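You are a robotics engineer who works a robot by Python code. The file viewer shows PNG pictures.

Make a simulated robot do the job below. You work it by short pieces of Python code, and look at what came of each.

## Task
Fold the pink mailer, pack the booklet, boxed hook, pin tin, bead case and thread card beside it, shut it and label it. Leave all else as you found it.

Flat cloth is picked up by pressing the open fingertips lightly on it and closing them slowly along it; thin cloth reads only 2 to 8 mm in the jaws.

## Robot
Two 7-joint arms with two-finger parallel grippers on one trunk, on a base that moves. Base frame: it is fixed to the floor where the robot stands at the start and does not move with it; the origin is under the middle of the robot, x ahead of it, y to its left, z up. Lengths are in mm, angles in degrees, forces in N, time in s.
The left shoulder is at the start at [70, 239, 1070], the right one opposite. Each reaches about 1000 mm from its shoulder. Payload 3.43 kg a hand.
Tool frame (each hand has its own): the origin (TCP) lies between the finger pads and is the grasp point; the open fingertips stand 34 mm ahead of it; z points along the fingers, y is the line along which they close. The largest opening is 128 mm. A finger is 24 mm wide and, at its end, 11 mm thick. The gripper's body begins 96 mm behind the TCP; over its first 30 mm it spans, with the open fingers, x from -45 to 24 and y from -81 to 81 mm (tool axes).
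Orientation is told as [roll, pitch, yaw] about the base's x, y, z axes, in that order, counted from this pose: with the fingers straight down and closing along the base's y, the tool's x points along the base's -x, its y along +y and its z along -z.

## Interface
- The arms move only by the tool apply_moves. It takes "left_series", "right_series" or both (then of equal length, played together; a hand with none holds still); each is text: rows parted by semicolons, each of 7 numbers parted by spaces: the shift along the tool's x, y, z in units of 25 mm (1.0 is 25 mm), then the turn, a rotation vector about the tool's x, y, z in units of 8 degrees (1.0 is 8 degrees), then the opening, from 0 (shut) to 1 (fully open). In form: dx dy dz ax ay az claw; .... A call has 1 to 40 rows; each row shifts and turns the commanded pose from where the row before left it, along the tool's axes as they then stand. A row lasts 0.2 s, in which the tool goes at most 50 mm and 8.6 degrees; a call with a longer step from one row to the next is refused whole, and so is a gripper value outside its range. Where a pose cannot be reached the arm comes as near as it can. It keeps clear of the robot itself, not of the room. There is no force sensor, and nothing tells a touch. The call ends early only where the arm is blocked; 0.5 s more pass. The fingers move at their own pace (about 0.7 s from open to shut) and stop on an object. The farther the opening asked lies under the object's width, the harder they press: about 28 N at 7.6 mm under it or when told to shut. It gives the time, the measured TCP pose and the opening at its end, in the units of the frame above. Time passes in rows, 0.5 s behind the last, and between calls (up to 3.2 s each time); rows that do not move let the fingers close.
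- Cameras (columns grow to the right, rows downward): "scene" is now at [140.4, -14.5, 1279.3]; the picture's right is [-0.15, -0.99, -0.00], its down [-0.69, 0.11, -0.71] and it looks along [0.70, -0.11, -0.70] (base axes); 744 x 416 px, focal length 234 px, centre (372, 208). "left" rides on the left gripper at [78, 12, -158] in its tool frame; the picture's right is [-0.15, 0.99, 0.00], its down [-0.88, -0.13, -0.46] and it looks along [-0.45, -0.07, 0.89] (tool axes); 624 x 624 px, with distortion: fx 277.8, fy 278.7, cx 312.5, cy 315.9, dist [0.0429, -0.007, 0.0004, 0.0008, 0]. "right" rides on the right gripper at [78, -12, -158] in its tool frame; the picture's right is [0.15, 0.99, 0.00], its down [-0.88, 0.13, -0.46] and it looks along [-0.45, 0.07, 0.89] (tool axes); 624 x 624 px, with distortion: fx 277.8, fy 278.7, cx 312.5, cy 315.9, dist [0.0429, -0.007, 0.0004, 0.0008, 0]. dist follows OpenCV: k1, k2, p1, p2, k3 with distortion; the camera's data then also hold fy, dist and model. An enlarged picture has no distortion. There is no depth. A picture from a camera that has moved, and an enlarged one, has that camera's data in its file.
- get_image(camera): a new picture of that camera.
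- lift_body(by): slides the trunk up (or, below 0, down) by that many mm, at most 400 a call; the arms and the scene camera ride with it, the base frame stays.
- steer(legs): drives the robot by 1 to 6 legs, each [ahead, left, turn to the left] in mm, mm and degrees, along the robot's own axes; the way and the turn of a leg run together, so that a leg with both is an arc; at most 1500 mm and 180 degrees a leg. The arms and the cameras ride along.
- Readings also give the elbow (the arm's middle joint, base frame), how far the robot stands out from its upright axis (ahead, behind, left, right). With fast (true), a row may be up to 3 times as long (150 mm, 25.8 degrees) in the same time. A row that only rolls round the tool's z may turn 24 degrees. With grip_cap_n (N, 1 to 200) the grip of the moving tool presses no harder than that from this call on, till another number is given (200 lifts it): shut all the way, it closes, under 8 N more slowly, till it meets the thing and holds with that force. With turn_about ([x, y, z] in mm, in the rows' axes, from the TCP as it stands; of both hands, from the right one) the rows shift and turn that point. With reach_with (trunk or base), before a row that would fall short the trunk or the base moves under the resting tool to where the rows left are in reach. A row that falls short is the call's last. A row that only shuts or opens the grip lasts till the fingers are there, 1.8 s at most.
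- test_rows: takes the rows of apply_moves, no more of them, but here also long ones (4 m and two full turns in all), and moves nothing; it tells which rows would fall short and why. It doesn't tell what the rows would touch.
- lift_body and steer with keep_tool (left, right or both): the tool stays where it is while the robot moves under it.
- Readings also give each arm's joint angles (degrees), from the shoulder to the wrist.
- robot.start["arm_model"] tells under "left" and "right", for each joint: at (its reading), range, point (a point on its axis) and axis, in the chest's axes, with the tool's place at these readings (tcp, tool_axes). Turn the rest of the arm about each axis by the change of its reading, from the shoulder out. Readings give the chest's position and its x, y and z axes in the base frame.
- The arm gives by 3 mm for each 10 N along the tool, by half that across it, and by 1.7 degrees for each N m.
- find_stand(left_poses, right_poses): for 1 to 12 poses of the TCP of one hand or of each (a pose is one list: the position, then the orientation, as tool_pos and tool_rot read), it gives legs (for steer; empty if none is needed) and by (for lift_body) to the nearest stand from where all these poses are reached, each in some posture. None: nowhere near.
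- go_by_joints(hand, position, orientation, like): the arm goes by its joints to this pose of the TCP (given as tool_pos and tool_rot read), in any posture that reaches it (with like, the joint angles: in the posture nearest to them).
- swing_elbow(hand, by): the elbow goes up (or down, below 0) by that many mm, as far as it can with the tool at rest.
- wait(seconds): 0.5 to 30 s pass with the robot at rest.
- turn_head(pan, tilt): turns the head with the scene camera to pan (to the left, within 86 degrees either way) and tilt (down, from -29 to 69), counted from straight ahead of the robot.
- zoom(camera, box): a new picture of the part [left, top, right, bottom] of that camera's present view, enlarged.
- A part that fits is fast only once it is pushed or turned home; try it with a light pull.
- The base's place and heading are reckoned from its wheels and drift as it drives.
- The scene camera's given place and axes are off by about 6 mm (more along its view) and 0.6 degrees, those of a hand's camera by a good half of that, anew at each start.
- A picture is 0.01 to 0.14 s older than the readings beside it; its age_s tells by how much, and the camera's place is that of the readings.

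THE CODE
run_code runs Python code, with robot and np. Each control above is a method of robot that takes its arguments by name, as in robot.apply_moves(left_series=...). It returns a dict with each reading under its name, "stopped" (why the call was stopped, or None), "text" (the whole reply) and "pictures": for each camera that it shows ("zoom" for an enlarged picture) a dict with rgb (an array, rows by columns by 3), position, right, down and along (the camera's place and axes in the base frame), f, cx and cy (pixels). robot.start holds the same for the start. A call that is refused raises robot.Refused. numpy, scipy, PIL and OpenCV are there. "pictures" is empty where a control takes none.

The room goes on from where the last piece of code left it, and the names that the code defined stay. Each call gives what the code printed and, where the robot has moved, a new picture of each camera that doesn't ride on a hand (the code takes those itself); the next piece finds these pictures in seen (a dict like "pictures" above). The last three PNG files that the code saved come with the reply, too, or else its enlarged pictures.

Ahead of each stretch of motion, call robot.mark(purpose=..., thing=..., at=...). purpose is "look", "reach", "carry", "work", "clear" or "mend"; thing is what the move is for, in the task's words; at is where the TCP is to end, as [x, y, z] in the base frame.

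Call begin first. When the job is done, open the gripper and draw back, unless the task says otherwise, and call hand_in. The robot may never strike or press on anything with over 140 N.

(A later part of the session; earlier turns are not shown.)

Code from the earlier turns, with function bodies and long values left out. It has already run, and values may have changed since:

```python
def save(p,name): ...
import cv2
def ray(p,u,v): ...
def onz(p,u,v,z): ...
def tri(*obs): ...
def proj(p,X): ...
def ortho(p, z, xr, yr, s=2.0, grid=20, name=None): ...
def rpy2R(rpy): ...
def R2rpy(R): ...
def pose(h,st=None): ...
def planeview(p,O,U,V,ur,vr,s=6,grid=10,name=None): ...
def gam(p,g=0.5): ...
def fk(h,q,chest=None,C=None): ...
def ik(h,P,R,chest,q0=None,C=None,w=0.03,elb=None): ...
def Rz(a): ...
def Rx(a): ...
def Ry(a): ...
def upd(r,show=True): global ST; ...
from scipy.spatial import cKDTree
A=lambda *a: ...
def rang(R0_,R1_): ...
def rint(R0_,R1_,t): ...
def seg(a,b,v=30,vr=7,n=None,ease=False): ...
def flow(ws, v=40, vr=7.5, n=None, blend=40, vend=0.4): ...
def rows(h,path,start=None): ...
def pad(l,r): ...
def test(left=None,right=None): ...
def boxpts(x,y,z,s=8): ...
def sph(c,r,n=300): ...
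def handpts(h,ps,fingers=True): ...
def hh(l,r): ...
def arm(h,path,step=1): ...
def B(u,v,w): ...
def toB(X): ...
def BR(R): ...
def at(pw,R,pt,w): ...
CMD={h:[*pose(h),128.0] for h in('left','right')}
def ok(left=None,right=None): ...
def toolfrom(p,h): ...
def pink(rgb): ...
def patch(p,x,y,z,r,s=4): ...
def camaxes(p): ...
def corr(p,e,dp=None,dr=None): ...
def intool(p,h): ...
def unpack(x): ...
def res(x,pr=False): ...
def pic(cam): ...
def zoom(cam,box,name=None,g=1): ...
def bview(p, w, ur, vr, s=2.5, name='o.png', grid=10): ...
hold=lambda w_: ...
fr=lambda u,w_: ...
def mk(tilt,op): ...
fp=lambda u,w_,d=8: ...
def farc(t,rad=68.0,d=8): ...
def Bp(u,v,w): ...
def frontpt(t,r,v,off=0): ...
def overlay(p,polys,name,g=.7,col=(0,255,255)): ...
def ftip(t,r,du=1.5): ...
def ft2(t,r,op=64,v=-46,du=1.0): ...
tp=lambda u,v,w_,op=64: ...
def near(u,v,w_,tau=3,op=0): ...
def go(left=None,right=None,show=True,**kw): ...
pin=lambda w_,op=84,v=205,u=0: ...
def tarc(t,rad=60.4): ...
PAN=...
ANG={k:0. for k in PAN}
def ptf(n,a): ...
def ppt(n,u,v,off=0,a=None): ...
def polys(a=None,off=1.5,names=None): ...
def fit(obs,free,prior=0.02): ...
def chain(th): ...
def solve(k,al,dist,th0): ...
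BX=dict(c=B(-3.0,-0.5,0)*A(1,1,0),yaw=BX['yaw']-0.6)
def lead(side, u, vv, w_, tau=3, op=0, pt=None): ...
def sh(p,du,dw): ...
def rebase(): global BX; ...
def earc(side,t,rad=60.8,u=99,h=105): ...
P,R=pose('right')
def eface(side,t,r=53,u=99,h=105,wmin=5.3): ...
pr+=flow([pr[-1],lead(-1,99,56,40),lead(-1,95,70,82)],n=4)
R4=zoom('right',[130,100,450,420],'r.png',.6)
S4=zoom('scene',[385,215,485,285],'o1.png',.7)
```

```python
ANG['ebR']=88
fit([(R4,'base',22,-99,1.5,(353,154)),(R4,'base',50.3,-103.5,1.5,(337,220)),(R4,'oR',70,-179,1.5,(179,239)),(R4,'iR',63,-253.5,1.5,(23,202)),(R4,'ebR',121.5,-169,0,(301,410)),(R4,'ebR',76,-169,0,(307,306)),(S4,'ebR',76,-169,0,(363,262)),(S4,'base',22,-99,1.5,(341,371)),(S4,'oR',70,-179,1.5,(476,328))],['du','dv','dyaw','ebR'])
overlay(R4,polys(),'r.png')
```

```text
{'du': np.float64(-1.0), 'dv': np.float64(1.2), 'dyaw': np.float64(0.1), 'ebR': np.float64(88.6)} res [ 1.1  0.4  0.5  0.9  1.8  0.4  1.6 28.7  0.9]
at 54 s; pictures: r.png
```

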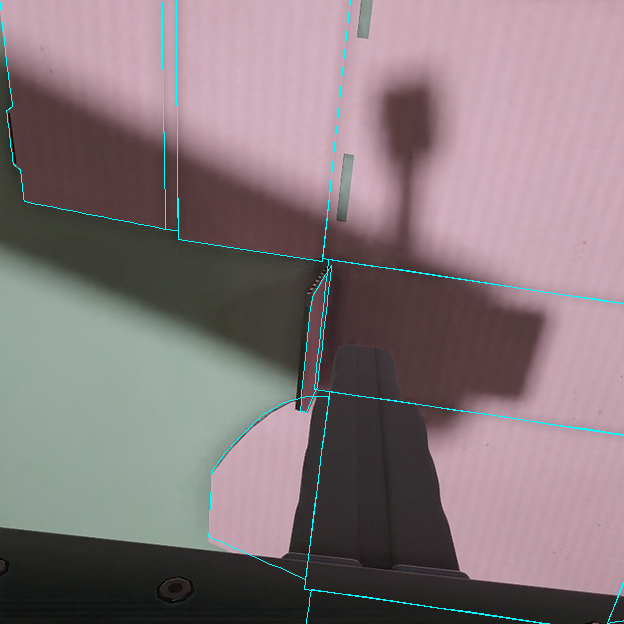

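```python
rebase()
robot.mark(purpose='reach',thing='pink mailer front wall',at=[635,-173,918])
r=upd(robot.steer(legs=[[-58,48,0]],keep_tool='left'))
print([ (k,r[k]) for k in r if k not in robot.start and k!='text'])
S5=zoom('scene',[315,190,535,330]);R4=zoom('right',[110,60,510,460]);L5=pic('left')
overlay(S5,polys(),'o1.png');overlay(R4,polys(),'r.png');overlay(L5,polys(),'l.png')
```

```text
{'c': array([ 601.9, -130. ,    0. ]), 'yaw': np.float64(-5.188893602920629)}
t 56.6 stopped None
  left [623.2, 70.6, 839.2] [-0.1, -19.9, -92.8] w 84.0 elb [530.6, 475.5, 1101.5] q [65, 28, -90, 106, 70, -66, -15]
  right [629.7, -169.0, 917.2] [-3.1, 0.2, -5.4] w 0.0 elb [474.6, -458.7, 1159.6] q [70, 46, -82, 115, -106, 93, -106]
  chest [106.8, 63.4, 1269.6] out [589.0, 299.0, 474.0, 597.0] base [106.2, 65.3, -0.4]
[]
at 57 s; pictures: scene, o1.png, r.png, l.png
```

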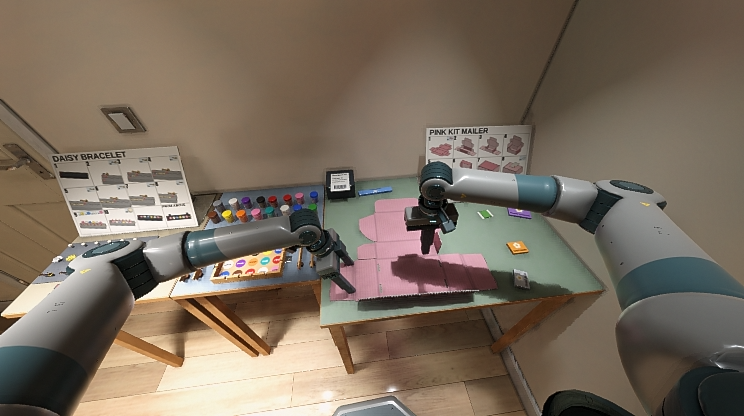

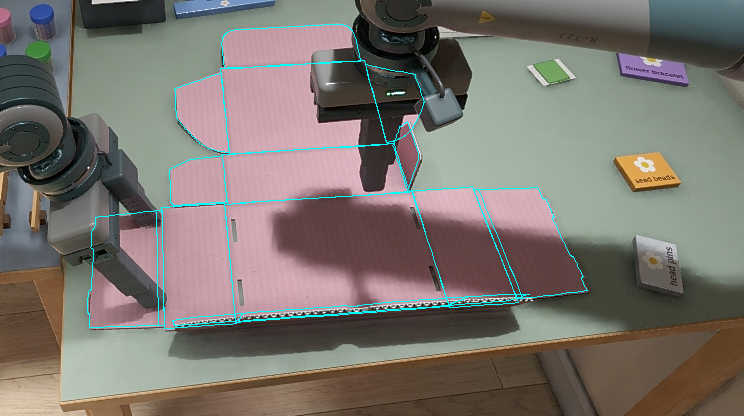

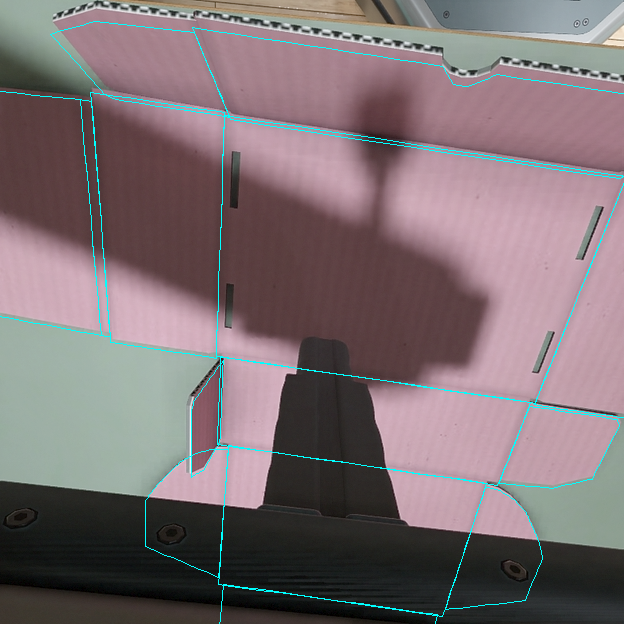

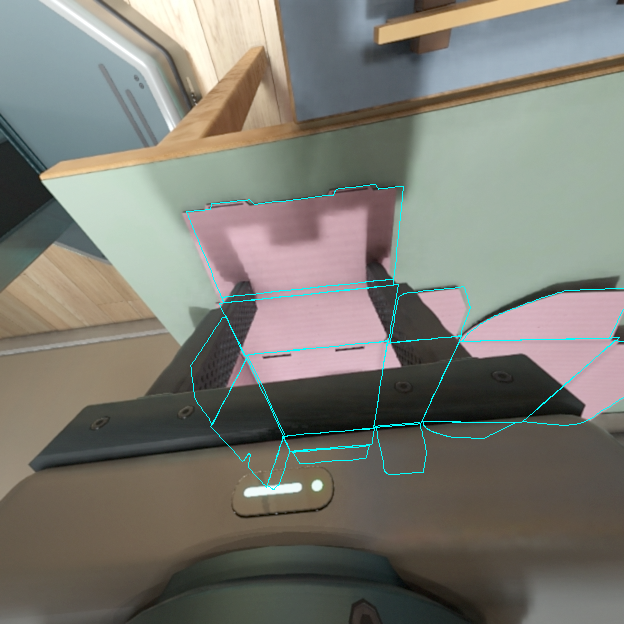

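```python
CMD['right']=[pose('right')[0]+A(0.5,0,-0.4),pose('right')[1],0.]
CMD['left']=[pose('left')[0]+A(0,0,-4.3),CMD['left'][1],84.]
RF=BR(Ry(3)@Rz(-90))
fl=lambda u,v,w_: at(B(u,v,w_),RF,(0,11,34),0)
def fface(t,r=56,v=-40):
    t=np.radians(t);return fl(-68.7-r*np.cos(t)-1.5*np.sin(t),v,max(5.3,1.5+r*np.sin(t)-1.5*np.cos(t)))
r0=CMD['right']
m1=at(B(-118,-40,86),BR(Rz(-72)),(0,0,34),0)
pr=flow([r0,m1,fl(-103,-40,52)],blend=14,vend=0.6)
pr+=[fface(t) for t in(76,94,112,130,147,162,173,180,180,180,170,152,130,108,90)]+[fl(-82,-62,46),fl(-84,-95,38),fl(-84,-128,33),fl(-84,-145,32)]
print(len(pr),hh(None,pr).min());print([toB(p[0]+p[1]@A(0,0,34)).round().tolist() for p in pr[6:14]]);arm('right',pr,6)
robot.mark(purpose='work',thing='pink mailer front wall',at=fface(180)[0].tolist())
if ok(None,pr):
    r=go(None,pr)
    R4=zoom('right',[110,20,510,420]);S5=zoom('scene',[315,230,515,330])
    ANG['front']=88;overlay(R4,polys(),'r.png');overlay(S5,polys(),'o1.png')
```

```text
33 131.0
[[-62.0, -39.0, 85.0], [-77.0, -39.0, 85.0], [-91.0, -40.0, 85.0], [-105.0, -40.0, 86.0], [-117.0, -40.0, 84.0], [-116.0, -40.0, 73.0], [-115.0, -40.0, 60.0], [-114.0, -40.0, 53.0]]
   0 [ 622. -168.  917.] [69, 46, -81, 116, -106, 93, -102] 0.0 [ 474. -460. 1159.]
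   6 [ 537. -163.  919.] [62, 50, -77, 131, -109, 96, -51] 0.0 [ 442. -482. 1138.]
   12 [ 485. -160.  894.] [54, 51, -74, 137, -113, 97, -7] 0.0 [ 415. -488. 1103.]
   18 [ 567. -167.  868.] [55, 48, -74, 121, -112, 94, -15] 0.0 [ 431. -472. 1101.]
   24 [ 575. -168.  847.] [54, 47, -74, 118, -114, 92, -17] 0.0 [ 431. -468. 1093.]
   30 [ 500. -216.  873.] [52, 59, -74, 132, -113, 91, -14] 0.0 [ 373. -525. 1122.]
   32 [ 496. -266.  867.] [50, 66, -74, 131, -112, 86, -21] 0.0 [ 334. -553. 1146.]
test: every row is in reach
t 64.4 stopped None
  left [624.4, 69.8, 839.0] [-0.1, -19.9, -92.8] w 84.2 elb [533.7, 473.9, 1103.6] q [65, 28, -90, 106, 70, -66, -15]
  right [496.0, -267.4, 867.2] [-3.0, 0.3, -95.1] w 0.0 elb [329.4, -555.8, 1147.6] q [49, 66, -73, 132, -113, 86, -21]
  chest [108.4, 63.5, 1269.7] out [589.0, 299.0, 473.0, 695.0] base [106.3, 65.2, -0.4]
   left meas-cmd [ 1.2 -0.8  4.1] [ 0.1  0.1 -0.1]
   right meas-cmd [ 0.  -1.4  0.7] [ 0.3 -0.   0.1]
at 64 s; pictures: scene, r.png, o1.png
```

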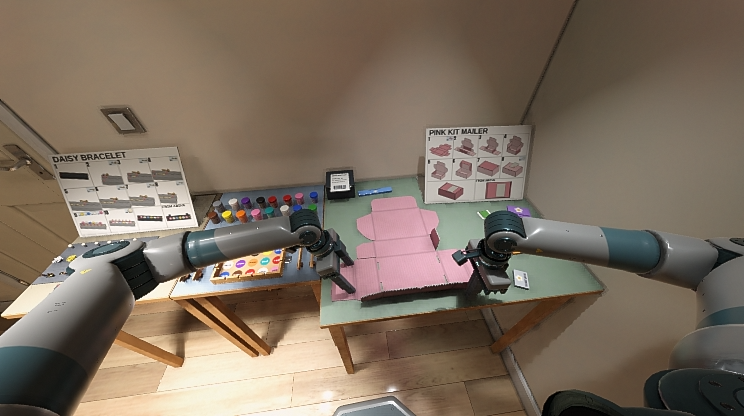

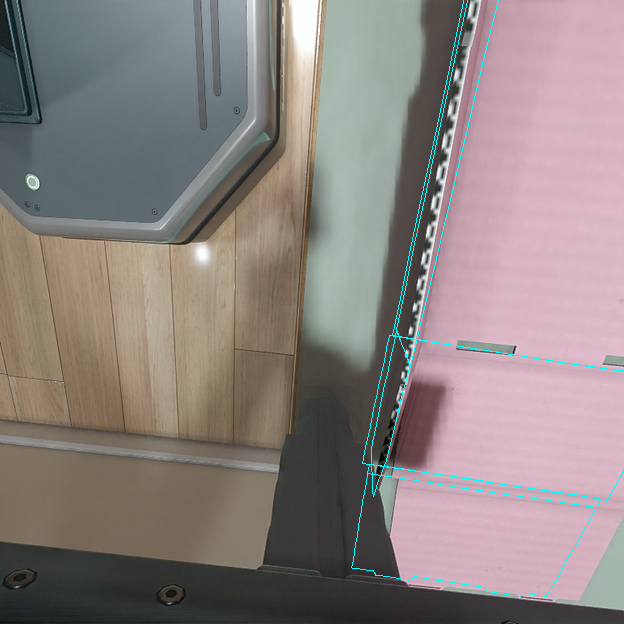

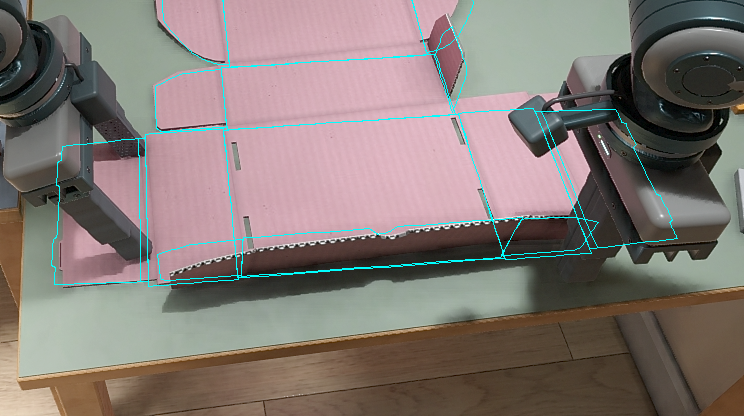

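```python
save(gam(S5,.7),'o1.png');save(gam(R4,.7),'r.png')
R5=pic('right');save(gam(R5,.7),'o2.png')
```

```text
at 64 s; pictures: o1.png, r.png, o2.png
```

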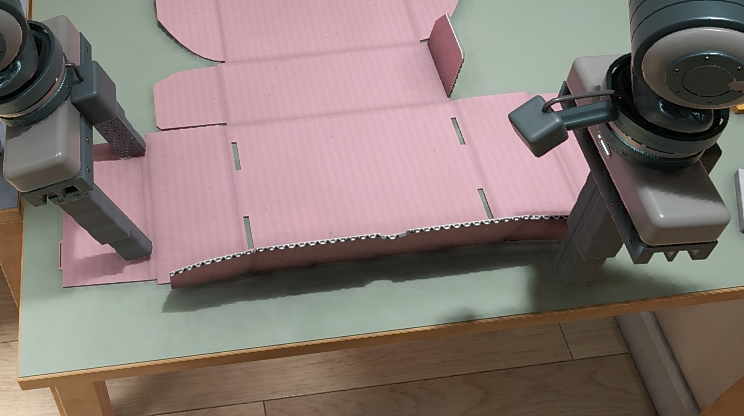

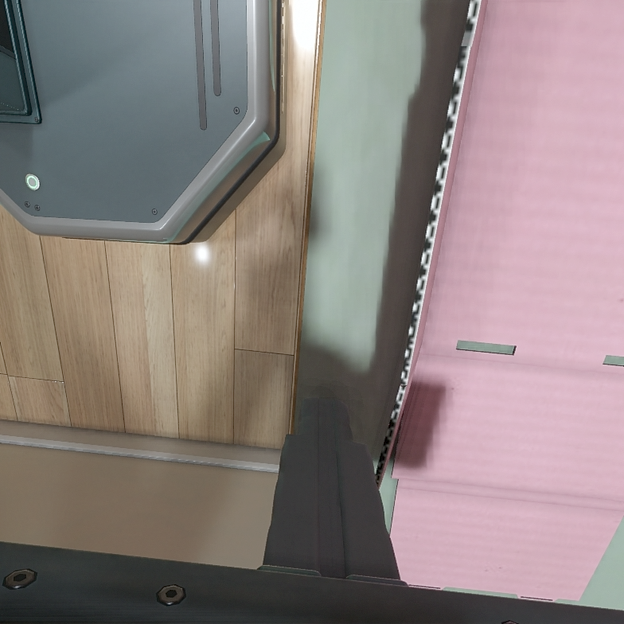

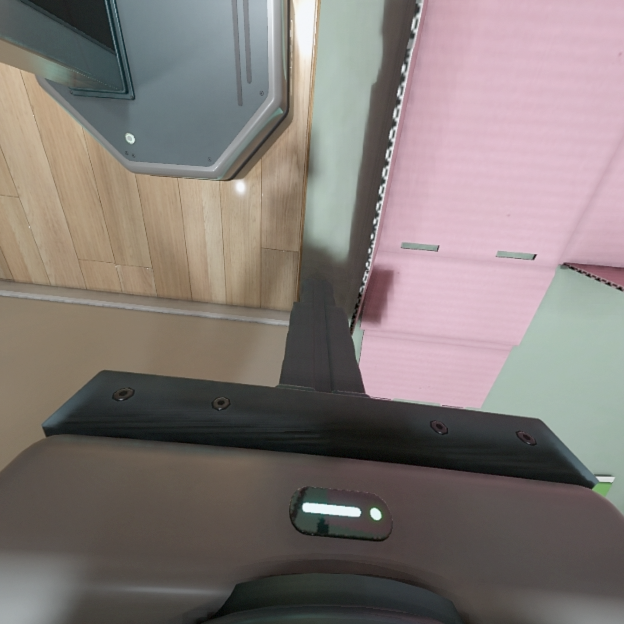

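```python
fit([(R4,'base',-22,-99,1.5,(516,346)),(R4,'base',-50.3,-99,1.5,(457,341)),(R5,'base',50.3,-99,1.5,(537,254)),(R5,'iR',63,-253.5,1.5,(481,407)),(R4,'oR',-70,-179,1.5,(392,477)),
 (S5,'iL',-63,253.5,1.5,(63,286)),(S5,'base',50.3,103.5,1.5,(232,143)),(S5,'base',50.3,-99,1.5,(450,118)),(S5,'oL',-70,179,1.5,(157,283)),(S5,'ebL',121.5,169,1.5,(153,88)),
 (S5,'front',-139.3,105,0,(249,253)),(S5,'front',-139.3,10.5,0,(381,235)),(S5,'front',-139.3,-10.5,0,(408,233)),(S5,'efL',-121.5,169,0,(171,274))],['du','dv','dyaw','front','efL'])
overlay(R4,polys(),'r.png');overlay(S5,polys(),'o1.png')
```

```text
{'du': np.float64(9.3), 'dv': np.float64(-3.4), 'dyaw': np.float64(2.7), 'front': np.float64(77.4), 'efL': np.float64(-4.6)} res [0.9 1.6 1.  2.2 0.6 1.  0.5 1.6 1.2 2.2 4.6 1.  0.4 1.7]
at 64 s; pictures: r.png, o1.png
```

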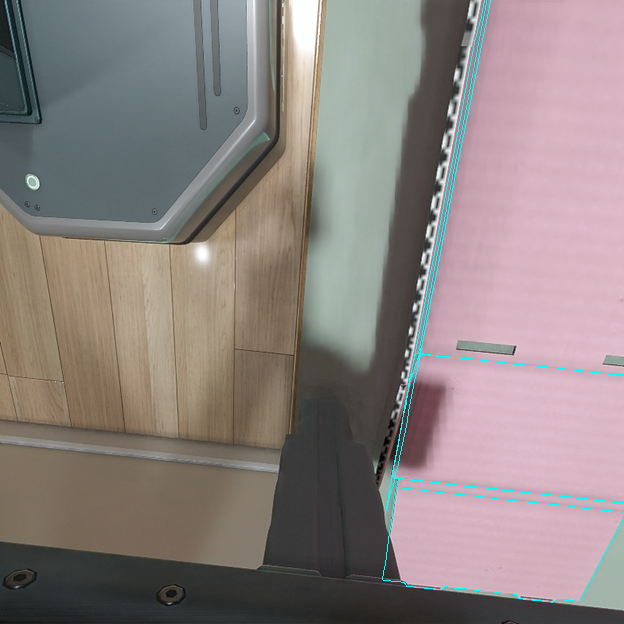

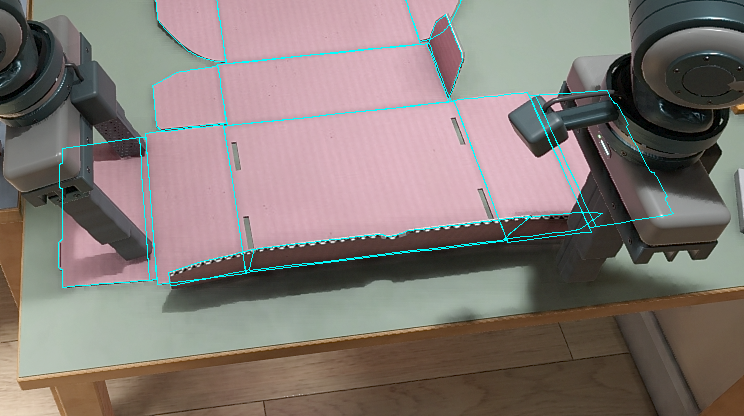

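```python
rebase()
def earpinch(side,tilt=7,rt=32,rr=42):
    R=BR(Ry(-tilt)@Rz(-90));t=np.radians(tilt)
    nv=A(np.cos(t),0,np.sin(t));rv=A(-np.sin(t),0,np.cos(t));O=A(-68.7,0,1.5)
    def ps(npad,vv,op,r_=rt):  # far pad's tip edge
        X=O+nv*npad+rv*r_;return at(B(X[0],side*vv,X[2]),R,(0,op/2,34),op)
    out=[ps(-23,147,0)]
    for ph in(0,18,36,54,72,90,106,122,138,153,166,175):
        a=np.radians(ph);d=1.5+5.5*abs(np.cos(a))+12*abs(np.sin(a))
        cn=rr*np.sin(a)-np.cos(a)*d;cv=105+rr*np.cos(a)+np.sin(a)*d
        nb=np.interp(ph,[100,175],[-8,-2]);out.append(ps(cn-5.5,cv,max(0,cn-5.5-nb)))
    out+=[ps(1.0,64,2.0)]*3
    ops=[p[2] for p in out];ops=[0]+ops[:-1]
    return [[p[0],p[1],o] for p,o in zip(out,ops)],ps
ep,psf=earpinch(-1)
pr=flow([CMD['right'],ep[0]],n=3)+ep[1:]
for p in pr: print(toB(p[0]+p[1]@A(0,0,34)).round(),round(p[2]),end='; ')
print();arm('right',pr,5)
robot.mark(purpose='work',thing='pink mailer right front ear',at=pr[-1][0].tolist())
if ok(None,pr):
    r=go(None,pr,grip_cap_n=10)
    R4=zoom('right',[160,100,460,400],'r.png',.6);S5=zoom('scene',[315,230,515,330],'o1.png',.7)
```

```text
{'c': array([ 610.8, -134.3,    0. ]), 'yaw': np.float64(-2.5093067380819503)}
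[-109. -138.   32.] 0; [-103. -142.   31.] 0; [ -98. -146.   31.] 0; [ -95. -147.   30.] 0; [ -85. -147.   32.] 0; [ -78. -148.   33.] 0; [ -72. -147.   33.] 6; [ -67. -141.   34.] 17; [ -62. -132.   35.] 28; [ -58. -119.   35.] 38; [ -57. -107.   35.] 44; [-57. -95.  35.] 46; [-59. -83.  35.] 44; [-62. -73.  35.] 38; [-67. -67.  34.] 28; [-71. -64.  34.] 17; [-73. -64.  33.] 8; [-73. -64.  33.] 2; [-73. -64.  33.] 2; 
   0 [ 497. -268.  866.] [49, 66, -73, 132, -114, 86, -21] 0.0 [ 330. -555. 1145.]
   5 [ 523. -279.  866.] [48, 68, -73, 133, -123, 81, -23] 0.0 [ 318. -562. 1151.]
   10 [ 545. -239.  869.] [50, 61, -73, 131, -122, 86, -20] 0.0 [ 358. -536. 1127.]
   15 [ 533. -195.  867.] [50, 55, -74, 133, -125, 91, -13] 0.0 [ 385. -510. 1104.]
   18 [ 531. -195.  867.] [50, 55, -74, 134, -125, 91, -13] 0.0 [ 384. -510. 1104.]
test: every row is in reach
t 69.8 stopped None
  left [624.6, 70.0, 838.9] [-0.1, -19.9, -92.7] w 84.5 elb [533.7, 473.9, 1103.6] q [65, 28, -90, 106, 70, -66, -15]
  right [530.5, -194.9, 867.8] [6.7, 0.3, -92.7] w 0.0 elb [382.6, -511.1, 1105.6] q [50, 56, -74, 134, -125, 90, -13]
  chest [107.3, 64.0, 1271.4] out [589.0, 299.0, 474.0, 652.0] base [106.3, 65.2, -0.4]
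   left meas-cmd [ 1.4 -0.6  4. ] [ 0.1  0.1 -0. ]
   right meas-cmd [-0.9 -0.1  0.8] [ 0.3  0.3 -0.2]
at 70 s; pictures: scene, r.png, o1.png
```

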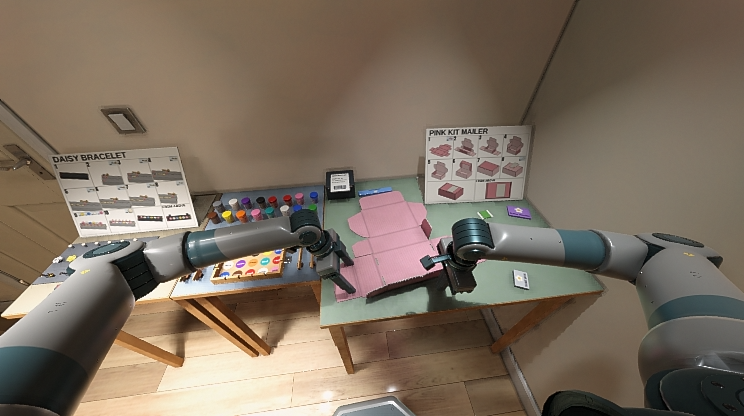

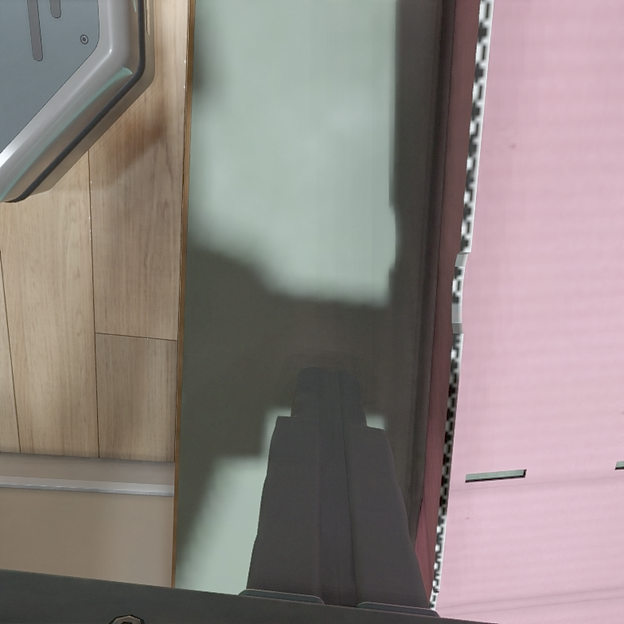

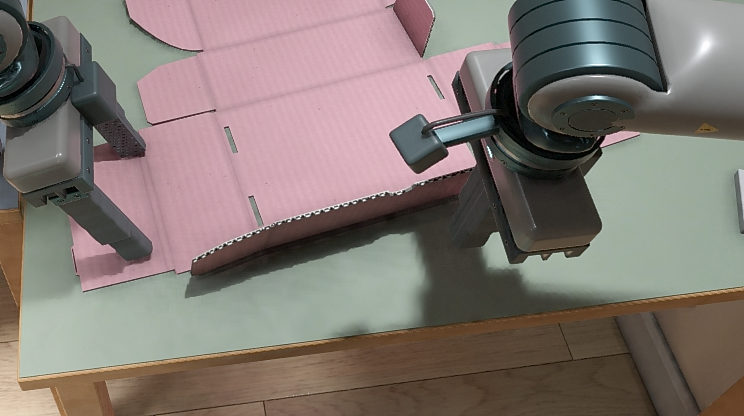

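```python
R5=pic('right');save(gam(R5,.7),'r.png');S6=zoom('scene',[320,165,520,315],'o1.png',.7);L5=pic('left');save(gam(L5,.7),'l.png')
```

```text
at 70 s; pictures: r.png, o1.png, l.png
```

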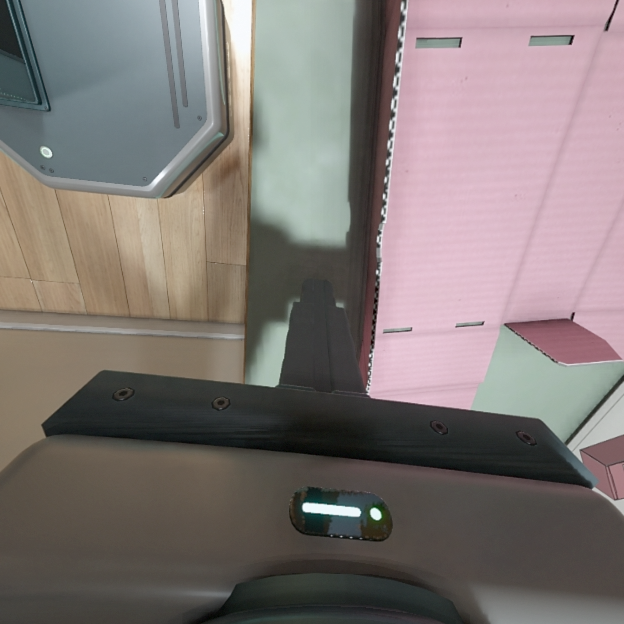

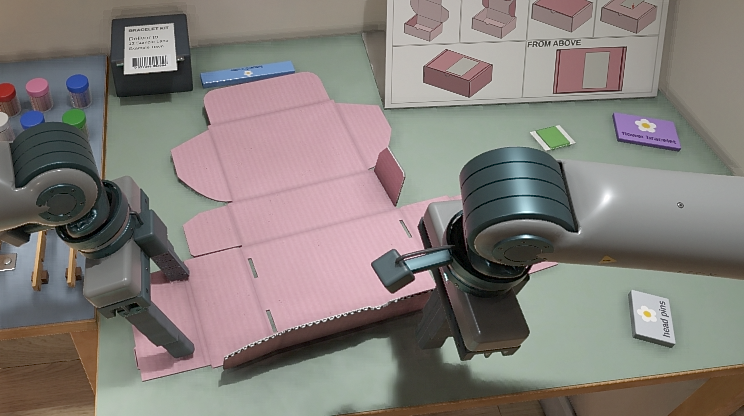

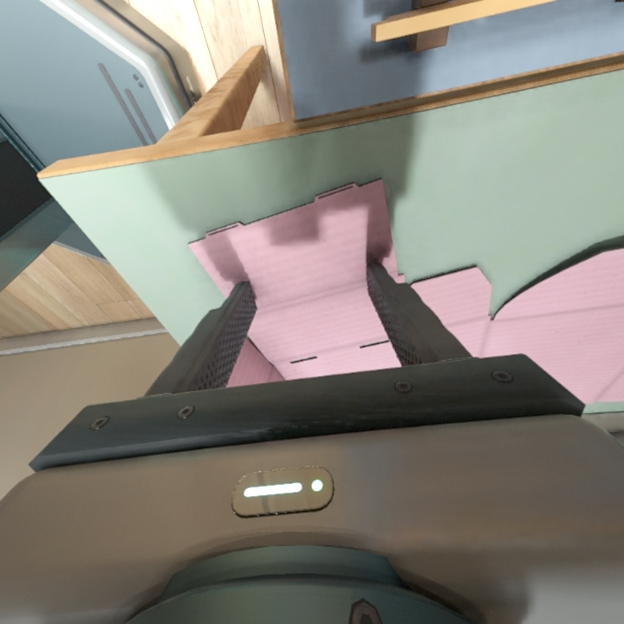

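```python
ANG.update(du=30,dv=0,dyaw=8,front=78,efR=0)
fit([(R5,'base',-22,103.5,1.5,(462,37)),(R5,'base',-50.3,99,1.5,(416,48)),(R5,'base',50.3,103.5,1.5,(575,35)),(R5,'base',22,99,1.5,(529,46)),(R5,'base',50.3,-99,1.5,(485,321)),(R5,'base',-50.3,-103.5,1.5,(383,333)),
 (L5,'iL',63,253.5,1.5,(382,179)),(L5,'iL',-63,253.5,1.5,(188,242)),(S6,'iL',-63,253.5,1.5,(142,380)),(S6,'dL',243,158.5,1.5,(172,148)),(S6,'dR',243,-158.5,1.5,(378,106)),(S6,'tuck',336,-70,1.5,(305,72)),
 (R4,'front',-139.3,10.5,0,(463,253)),(R4,'front',-139.3,-10.5,0,(457,333))],['du','dv','dyaw','front','lid','tuck'])
overlay(R5,polys(),'r.png');overlay(S6,polys(),'o1.png')
Lz=zoom('left',[215,225,415,335],'l.png',.6)
P,R=pose('left');print([toB(P+R@A(12,y,34)) for y in(-53,-42,42,53)])
```

```text
{'du': np.float64(34.4), 'dv': np.float64(-3.6), 'dyaw': np.float64(9.2), 'front': np.float64(77.0), 'lid': np.float64(7.4), 'tuck': np.float64(-0.5)} res [0.8 0.7 0.9 0.8 1.2 0.9 3.6 4.6 2.6 3.  5.  1.4 0.1 0.4]
[array([-48.3, 204.6,   2.9]), array([-37.3, 204.5,   2.9]), array([ 46.7, 204.2,   2.8]), array([ 57.7, 204.2,   2.8])]
at 70 s; pictures: r.png, o1.png, l.png
```

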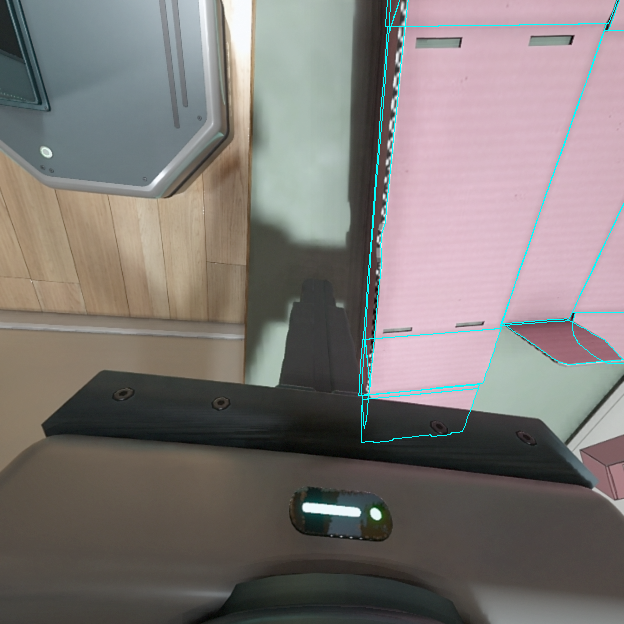

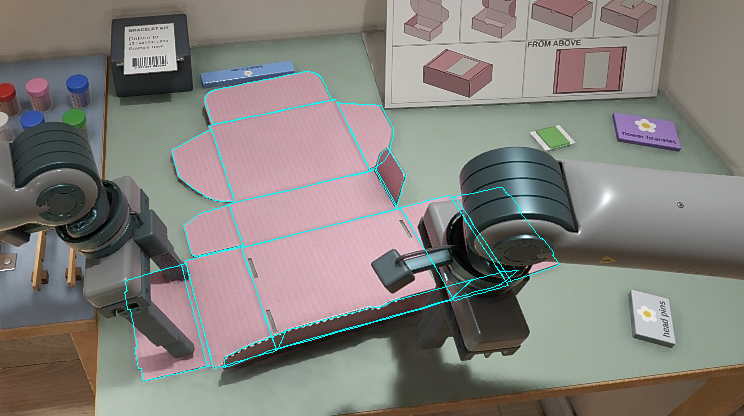

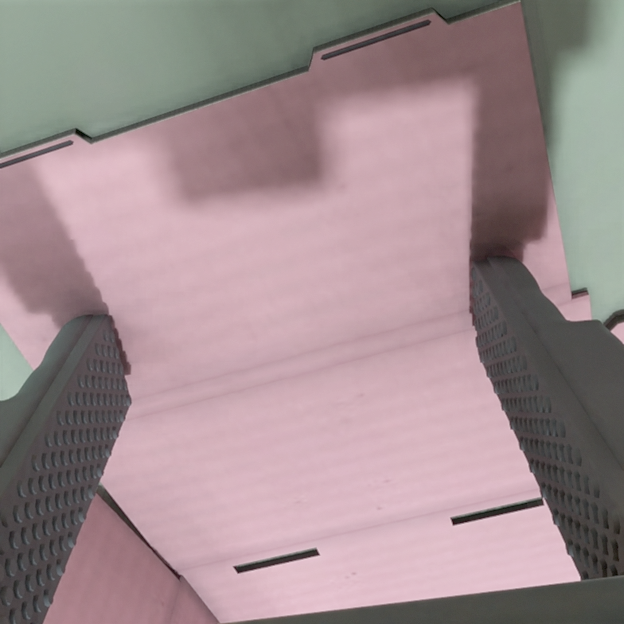

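```python
rebase();ANG.update(lid=5,tuck=5)
CMD['left']=[pose('left')[0].copy(),CMD['left'][1],84.]
pl=seg(CMD['left'],[CMD['left'][0]-A(0,0,5),CMD['left'][1],84.],n=3)
ep,psf=earpinch(-1)
pr=flow([[CMD['right'][0],CMD['right'][1],0],psf(-27,120,0),ep[0]],n=5,blend=15)+ep[1:6]
for p in pr: print(toB(p[0]+p[1]@A(0,0,34)).round(),round(p[2]),end='; ')
robot.mark(purpose='mend',thing='pink mailer right front ear',at=pr[-1][0].tolist())
if ok(pl,pr):
    r=go(pl,pr)
    R4=zoom('right',[160,100,460,400]);S5=zoom('scene',[315,220,515,330])
    overlay(R4,polys(),'r.png');overlay(S5,polys(),'o1.png')
```

```text
{'c': array([ 645.1, -139.3,    0. ]), 'yaw': np.float64(6.719642807986402)}
[-113.  -53.   33.] 0; [-107.  -81.   32.] 0; [-102. -108.   30.] 0; [ -97. -136.   30.] 0; [ -95. -147.   30.] 0; [ -85. -147.   32.] 0; [ -78. -148.   33.] 0; [ -72. -147.   33.] 6; [ -67. -141.   34.] 17; [ -62. -132.   35.] 28; test: every row is in reach
t 72.4 stopped None
  left [624.7, 69.5, 838.6] [0.0, -20.0, -92.4] w 84.5 elb [532.2, 474.9, 1106.1] q [65, 28, -89, 106, 70, -66, -15]
  right [595.6, -277.8, 867.4] [7.0, 0.1, -83.4] w 27.8 elb [357.9, -546.4, 1148.2] q [54, 63, -74, 122, -117, 80, -39]
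  chest [107.1, 63.0, 1269.5] out [589.0, 299.0, 474.0, 687.0] base [106.3, 65.2, -0.4]
   left meas-cmd [ 0.1 -0.5  4.7] [ 0.  -0.   0.3]
   right meas-cmd [ 0.5  0.2 -0.9] [ 0.1  0.  -0.1]
at 73 s; pictures: scene, r.png, o1.png
```

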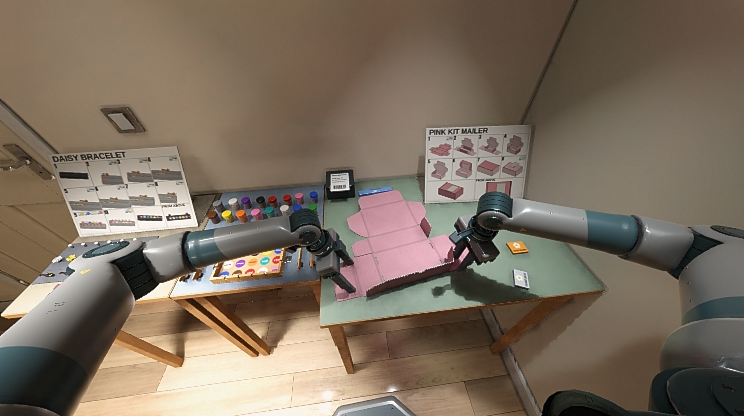

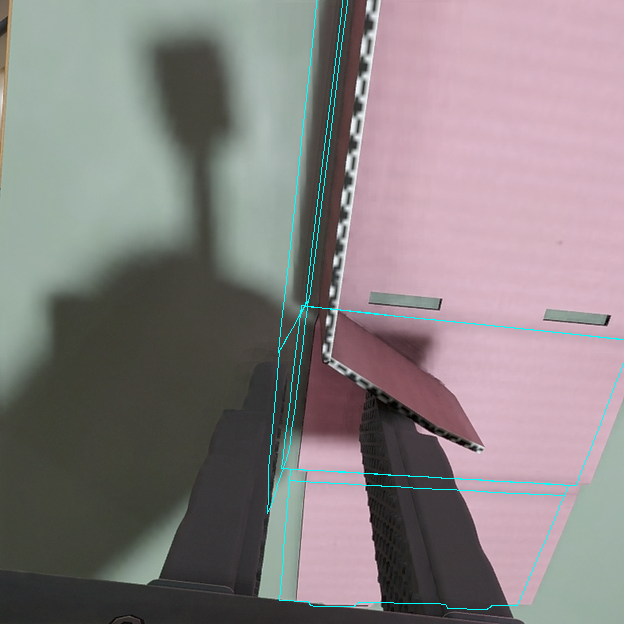

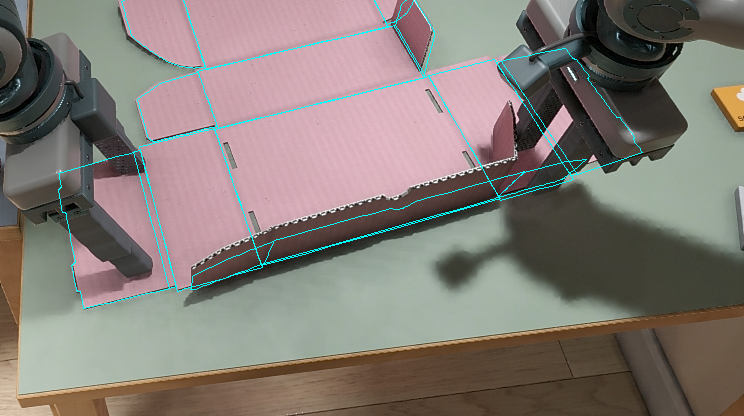

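```python
ANG.update(front=88,efR=60)
fit([(R4,'base',-22,-99,1.5,(442,298)),(R4,'base',-50.3,-99,1.5,(370,292)),(R4,'base',50.3,-99,1.5,(610,313)),(R4,'base',22,-99,1.5,(545,309)),(R4,'front',-139.3,-105,0,(326,358)),(R4,'efR',-121.5,-169,0,(482,449)),(S5,'base',50.3,103.5,1.5,(223,143)),(S5,'oL',-70,179,1.5,(179,291))],['du','dv','dyaw','front','efR'])
rebase()
ep,psf=earpinch(-1,tilt=5)
pr=ep[6:]
robot.mark(purpose='work',thing='pink mailer right front ear',at=pr[-1][0].tolist())
if ok(None,pr):
    r=go(None,pr)
    R4=zoom('right',[160,100,460,400]);S5=zoom('scene',[315,220,515,330])
    overlay(R4,polys(names=['base','front']),'r.png');save(gam(S5,.7),'o1.png')
```

```text
{'du': np.float64(3.6), 'dv': np.float64(0.2), 'dyaw': np.float64(1.1), 'front': np.float64(84.3), 'efR': np.float64(61.8)} res [0.5 0.4 0.2 0.9 1.2 0.  0.6 0.5]
{'c': array([ 648.6, -138.6,    0. ]), 'yaw': np.float64(7.782356545749524)}
test: every row is in reach
t 76.5 stopped None
  left [624.3, 69.6, 838.6] [0.1, -20.3, -93.1] w 84.3 elb [532.2, 474.9, 1106.1] q [65, 28, -89, 106, 71, -66, -16]
  right [583.8, -212.0, 868.0] [5.7, 0.0, -82.7] w 9.7 elb [396.1, -511.6, 1120.0] q [55, 56, -74, 125, -119, 86, -31]
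  chest [107.3, 64.1, 1269.5] out [589.0, 299.0, 474.0, 652.0] base [106.3, 65.2, -0.4]
   left meas-cmd [-0.3 -0.4  4.7] [-0.3 -0.1 -0.4]
   right meas-cmd [0.3 0.1 0.8] [ 0.1 -0.7 -0.5]
at 76 s; pictures: scene, r.png, o1.png
```

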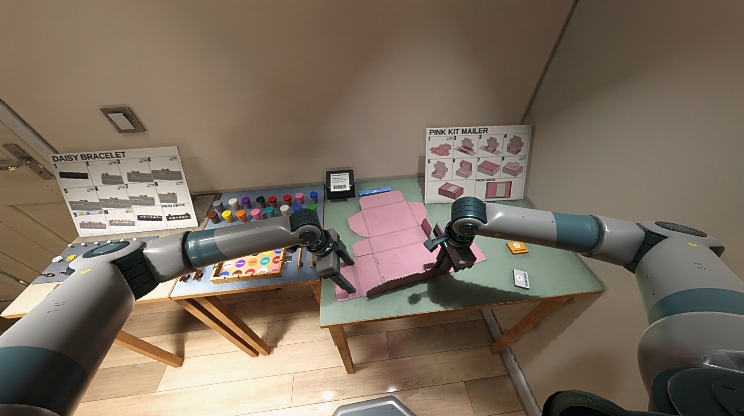

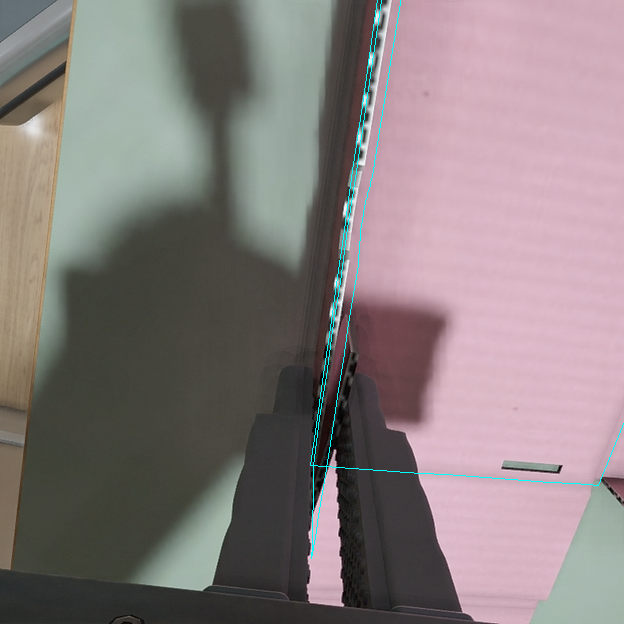

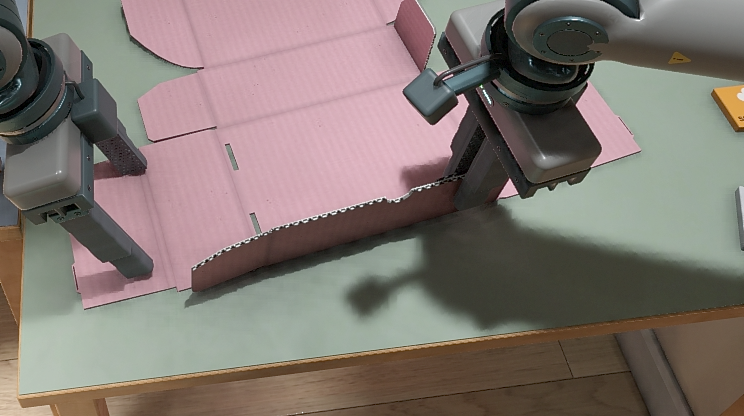

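```python
RPR=BR(Rx(28)@Rz(-90))
pinR=lambda w_,op=64,v=-25,u=-10: at(B(u,v,w_),RPR,(-12,0,34),op)
r0=[CMD['right'][0],CMD['right'][1],10.]
ro=[r0[0],r0[1],116.]
up=[r0[0]+A(0,0,52),r0[1],116.]
mid=at(B(-12,-42,84),BR(Rx(16)@Rz(-90)),(0,0,34),66)
pr=[[r0[0],r0[1],70.],ro,ro]+flow([ro,up,mid,pinR(12)],blend=18)
l0=CMD['left'];lup=[l0[0]+A(0,0,30),l0[1],84.]
n=len(pr)
pl=[l0,l0]+flow([l0,lup,lead(1,99,174,34),lead(1,99,174,9)],blend=18)
print(len(pl),len(pr),hh(pl,pr))
ANG.update(front=77,efR=85)
def boxcloud(a=None,names=None,s=5):
    out=[]
    from matplotlib.path import Path
    for n_ in(names or PAN):
        P=np.array(PAN[n_][2],float);lo,hi=P.min(0),P.max(0)
        G=np.stack(np.meshgrid(np.arange(lo[0],hi[0],s),np.arange(lo[1],hi[1],s)),-1).reshape(-1,2)
        G=G[[cv2.pointPolygonTest(P.astype(np.float32),(float(x),float(y)),False)>=0 for x,y in G]]
        Ed=np.concatenate([np.linspace(a_,b_,max(2,int(np.linalg.norm(b_-a_)/3))) for a_,b_ in zip(P,np.roll(P,-1,0))])
        G=np.concatenate([G,Ed]);R_,t_=ptf(n_,a or ANG)
        X=np.c_[G,np.zeros(len(G))]@R_.T+t_;out.append(X@Rz(BX['yaw']).T+B(0,0,0))
    return np.concatenate(out)
import sys,types
sys.modules.setdefault('matplotlib',types.ModuleType('matplotlib'));m_=types.ModuleType('matplotlib.path');m_.Path=None;sys.modules.setdefault('matplotlib.path',m_)
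def hb(h,path,names=None,a=None,fingers=True):
    T=cKDTree(boxcloud(a,names));return np.array([T.query(handpts(h,p,fingers))[0].min() for p in path]).round()
print(hb('right',pr,['front','efR','ebR','efL']));print(hb('left',pl,['front','efL']))
arm('right',pr,5);arm('left',pl,5);ok(pl,pr)
```

```text
19 11 [183. 183. 178. 174. 169. 167. 166. 165. 155. 142. 133. 128. 128. 131. 131. 126. 122. 122. 125.]
[25. 34. 34. 35. 37. 27. 10. 25. 25. 20. 18.]
[ 37.  37.  39.  42.  49.  59.  68.  76.  85.  95. 105. 115. 125. 134. 143. 152. 160. 161. 147.]
   0 [ 584. -212.  867.] [55, 55, -75, 123, -118, 86, -32] 0.0 [ 397. -509. 1121.]
   5 [ 598. -207.  919.] [59, 56, -71, 123, -109, 88, -34] 0.0 [ 406. -512. 1144.]
   10 [ 643. -170.  848.] [48, 52, -64, 101, -92, 71, -58] 0.0 [ 397. -493. 1089.]
   0 [625.  70. 834.] [64, 27, -90, 104, 71, -65, -16] 0.0 [ 531.  471. 1100.]
   5 [642.  68. 865.] [67, 26, -87, 105, 69, -72, 4] 0.0 [ 542.  460. 1112.]
   10 [676.  63. 866.] [67, 20, -85, 98, 65, -82, 39] 0.0 [ 556.  417. 1109.]
   15 [711.  58. 868.] [67, 12, -82, 85, 66, -91, 68] 0.0 [ 568.  364. 1110.]
   18 [722.  56. 844.] [66, 10, -82, 78, 65, -92, 75] 0.0 [ 566.  342. 1099.]
test: every row is in reach
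at 76 s; pictures: scene
```

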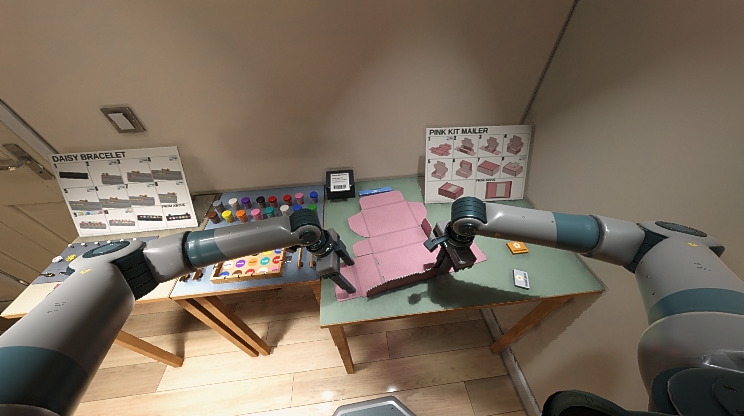

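```python
def lag(path,w0,k=1):
    ops=[w0]*k+[p[2] for p in path][:-k];ops[-1]=path[-1][2]
    return [[p[0],p[1],o] for p,o in zip(path,ops)]
up=[r0[0]+A(0,0,56),r0[1],116.]
pr=[[r0[0],r0[1],70.],ro,ro]+lag(flow([ro,up,mid,pinR(12)],blend=16,n=13),116)+seg(pinR(12),pinR(-2.5),n=3)
pl=[l0,l0]+flow([l0,lup,lead(1,99,174,34),lead(1,99,174,9)],blend=18)
print(len(pl),len(pr),hb('right',pr,['front','efR','ebR','efL']))
robot.mark(purpose='reach',thing='pink mailer left back ear',at=pl[-1][0].tolist())
if ok(pl,pr):
    r=go(pl,pr)
    L4=zoom('left',[110,60,510,460]);S5=zoom('scene',[315,200,515,320]);R4=pic('right')
    overlay(L4,polys(),'l.png');overlay(S5,polys(),'o1.png');overlay(R4,polys(),'r.png')
```

```text
19 19 [25. 34. 34. 35. 35. 37. 42. 30. 15. 11. 18. 25. 25. 21. 19. 18. 17. 16. 16.]
test: every row is in reach
t 82.7 stopped None
  left [724.2, 60.0, 842.6] [3.0, 0.1, 7.7] w 0.0 elb [564.4, 345.9, 1099.8] q [66, 10, -81, 79, 65, -92, 75]
  right [643.2, -171.2, 839.1] [-0.1, 28.2, -82.4] w 64.8 elb [395.9, -494.0, 1091.2] q [49, 52, -66, 101, -92, 69, -59]
  chest [106.6, 64.0, 1271.6] out [673.0, 299.0, 357.0, 643.0] base [106.3, 65.2, -0.4]
   left meas-cmd [ 2.3  3.7 -0.9] [-0.   0.1 -0.1]
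   right meas-cmd [ 0.4 -1.1  5.9] [ 0.2  0.1 -0.1]
at 83 s; pictures: scene, l.png, o1.png, r.png
```

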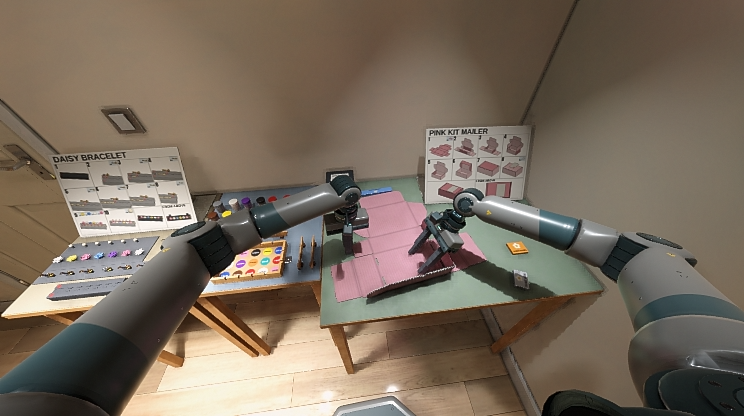

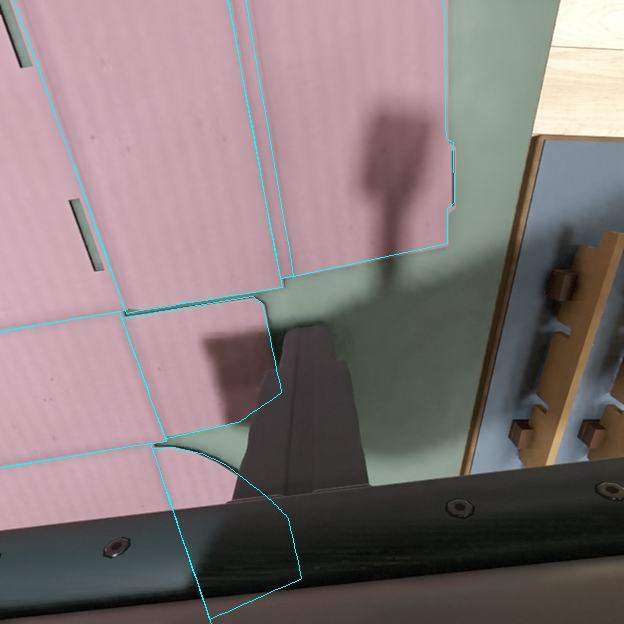

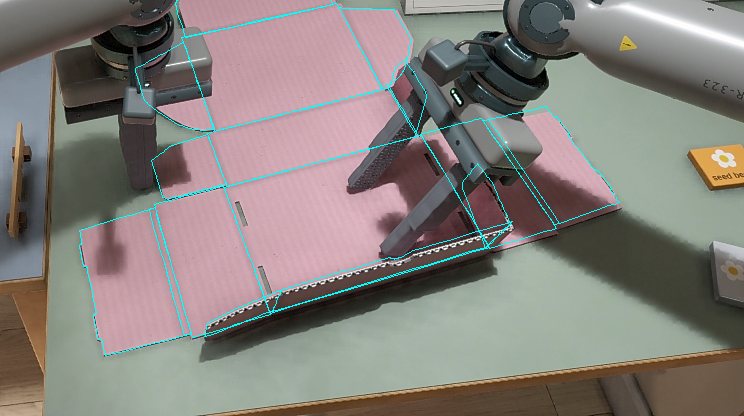

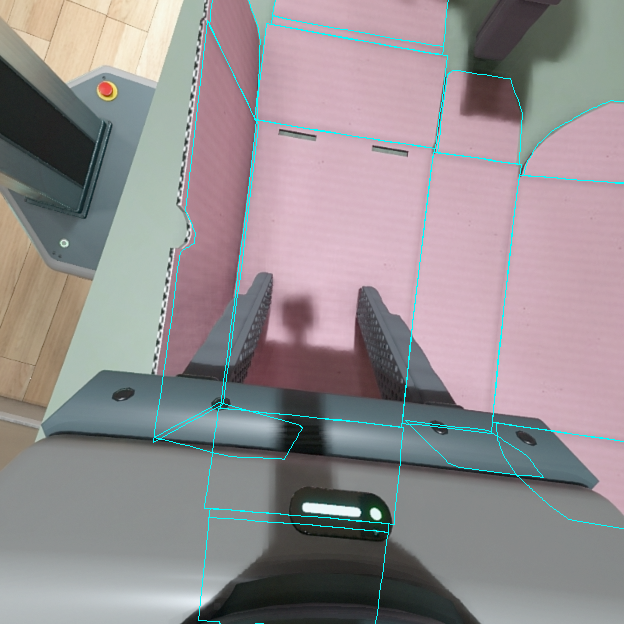

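```python
CMD['left'][0]=CMD['left'][0]+A(2,3.2,-0.8)
pl=flow([CMD['left'],lead(1,99,172.5,5),lead(1,99,172,-0.8)],n=4,blend=4)+seg(lead(1,99,172,-0.8),lead(1,99,165.8,-0.8),n=3)+[lead(1,99,165.8,-0.8)]+[earc(1,t) for t in(0,4,10,18,28,39,51,63,75)]
robot.mark(purpose='work',thing='pink mailer left back ear',at=pl[-1][0].tolist())
print(hh(pl,None).min())
r=go(pl,None)
L4=zoom('left',[170,170,400,400],'l.png',.6);R4=pic('right');save(gam(R4,.7),'r.png')
P,R=pose('left');print(toB(P+R@A(0,-11,34)))
```

```text
83.0
t 86.6 stopped None
  left [725.4, 3.0, 893.6] [3.1, 0.1, 7.6] w 0.0 elb [578.0, 292.5, 1126.0] q [69, 3, -79, 76, 67, -97, 77]
  right [643.3, -171.5, 838.9] [0.0, 28.4, -82.5] w 64.7 elb [395.9, -494.0, 1091.2] q [49, 52, -66, 101, -92, 68, -59]
  chest [107.8, 63.2, 1271.2] out [675.0, 299.0, 308.0, 644.0] base [106.3, 65.1, -0.4]
   left meas-cmd [-3.7 -0.5 -1.2] [ 0.1  0.1 -0.2]
   right meas-cmd [ 0.5 -1.4  5.7] [ 0.4  0.1 -0.3]
[ 95.2 120.8  59.1]
at 87 s; pictures: scene, l.png, r.png
```

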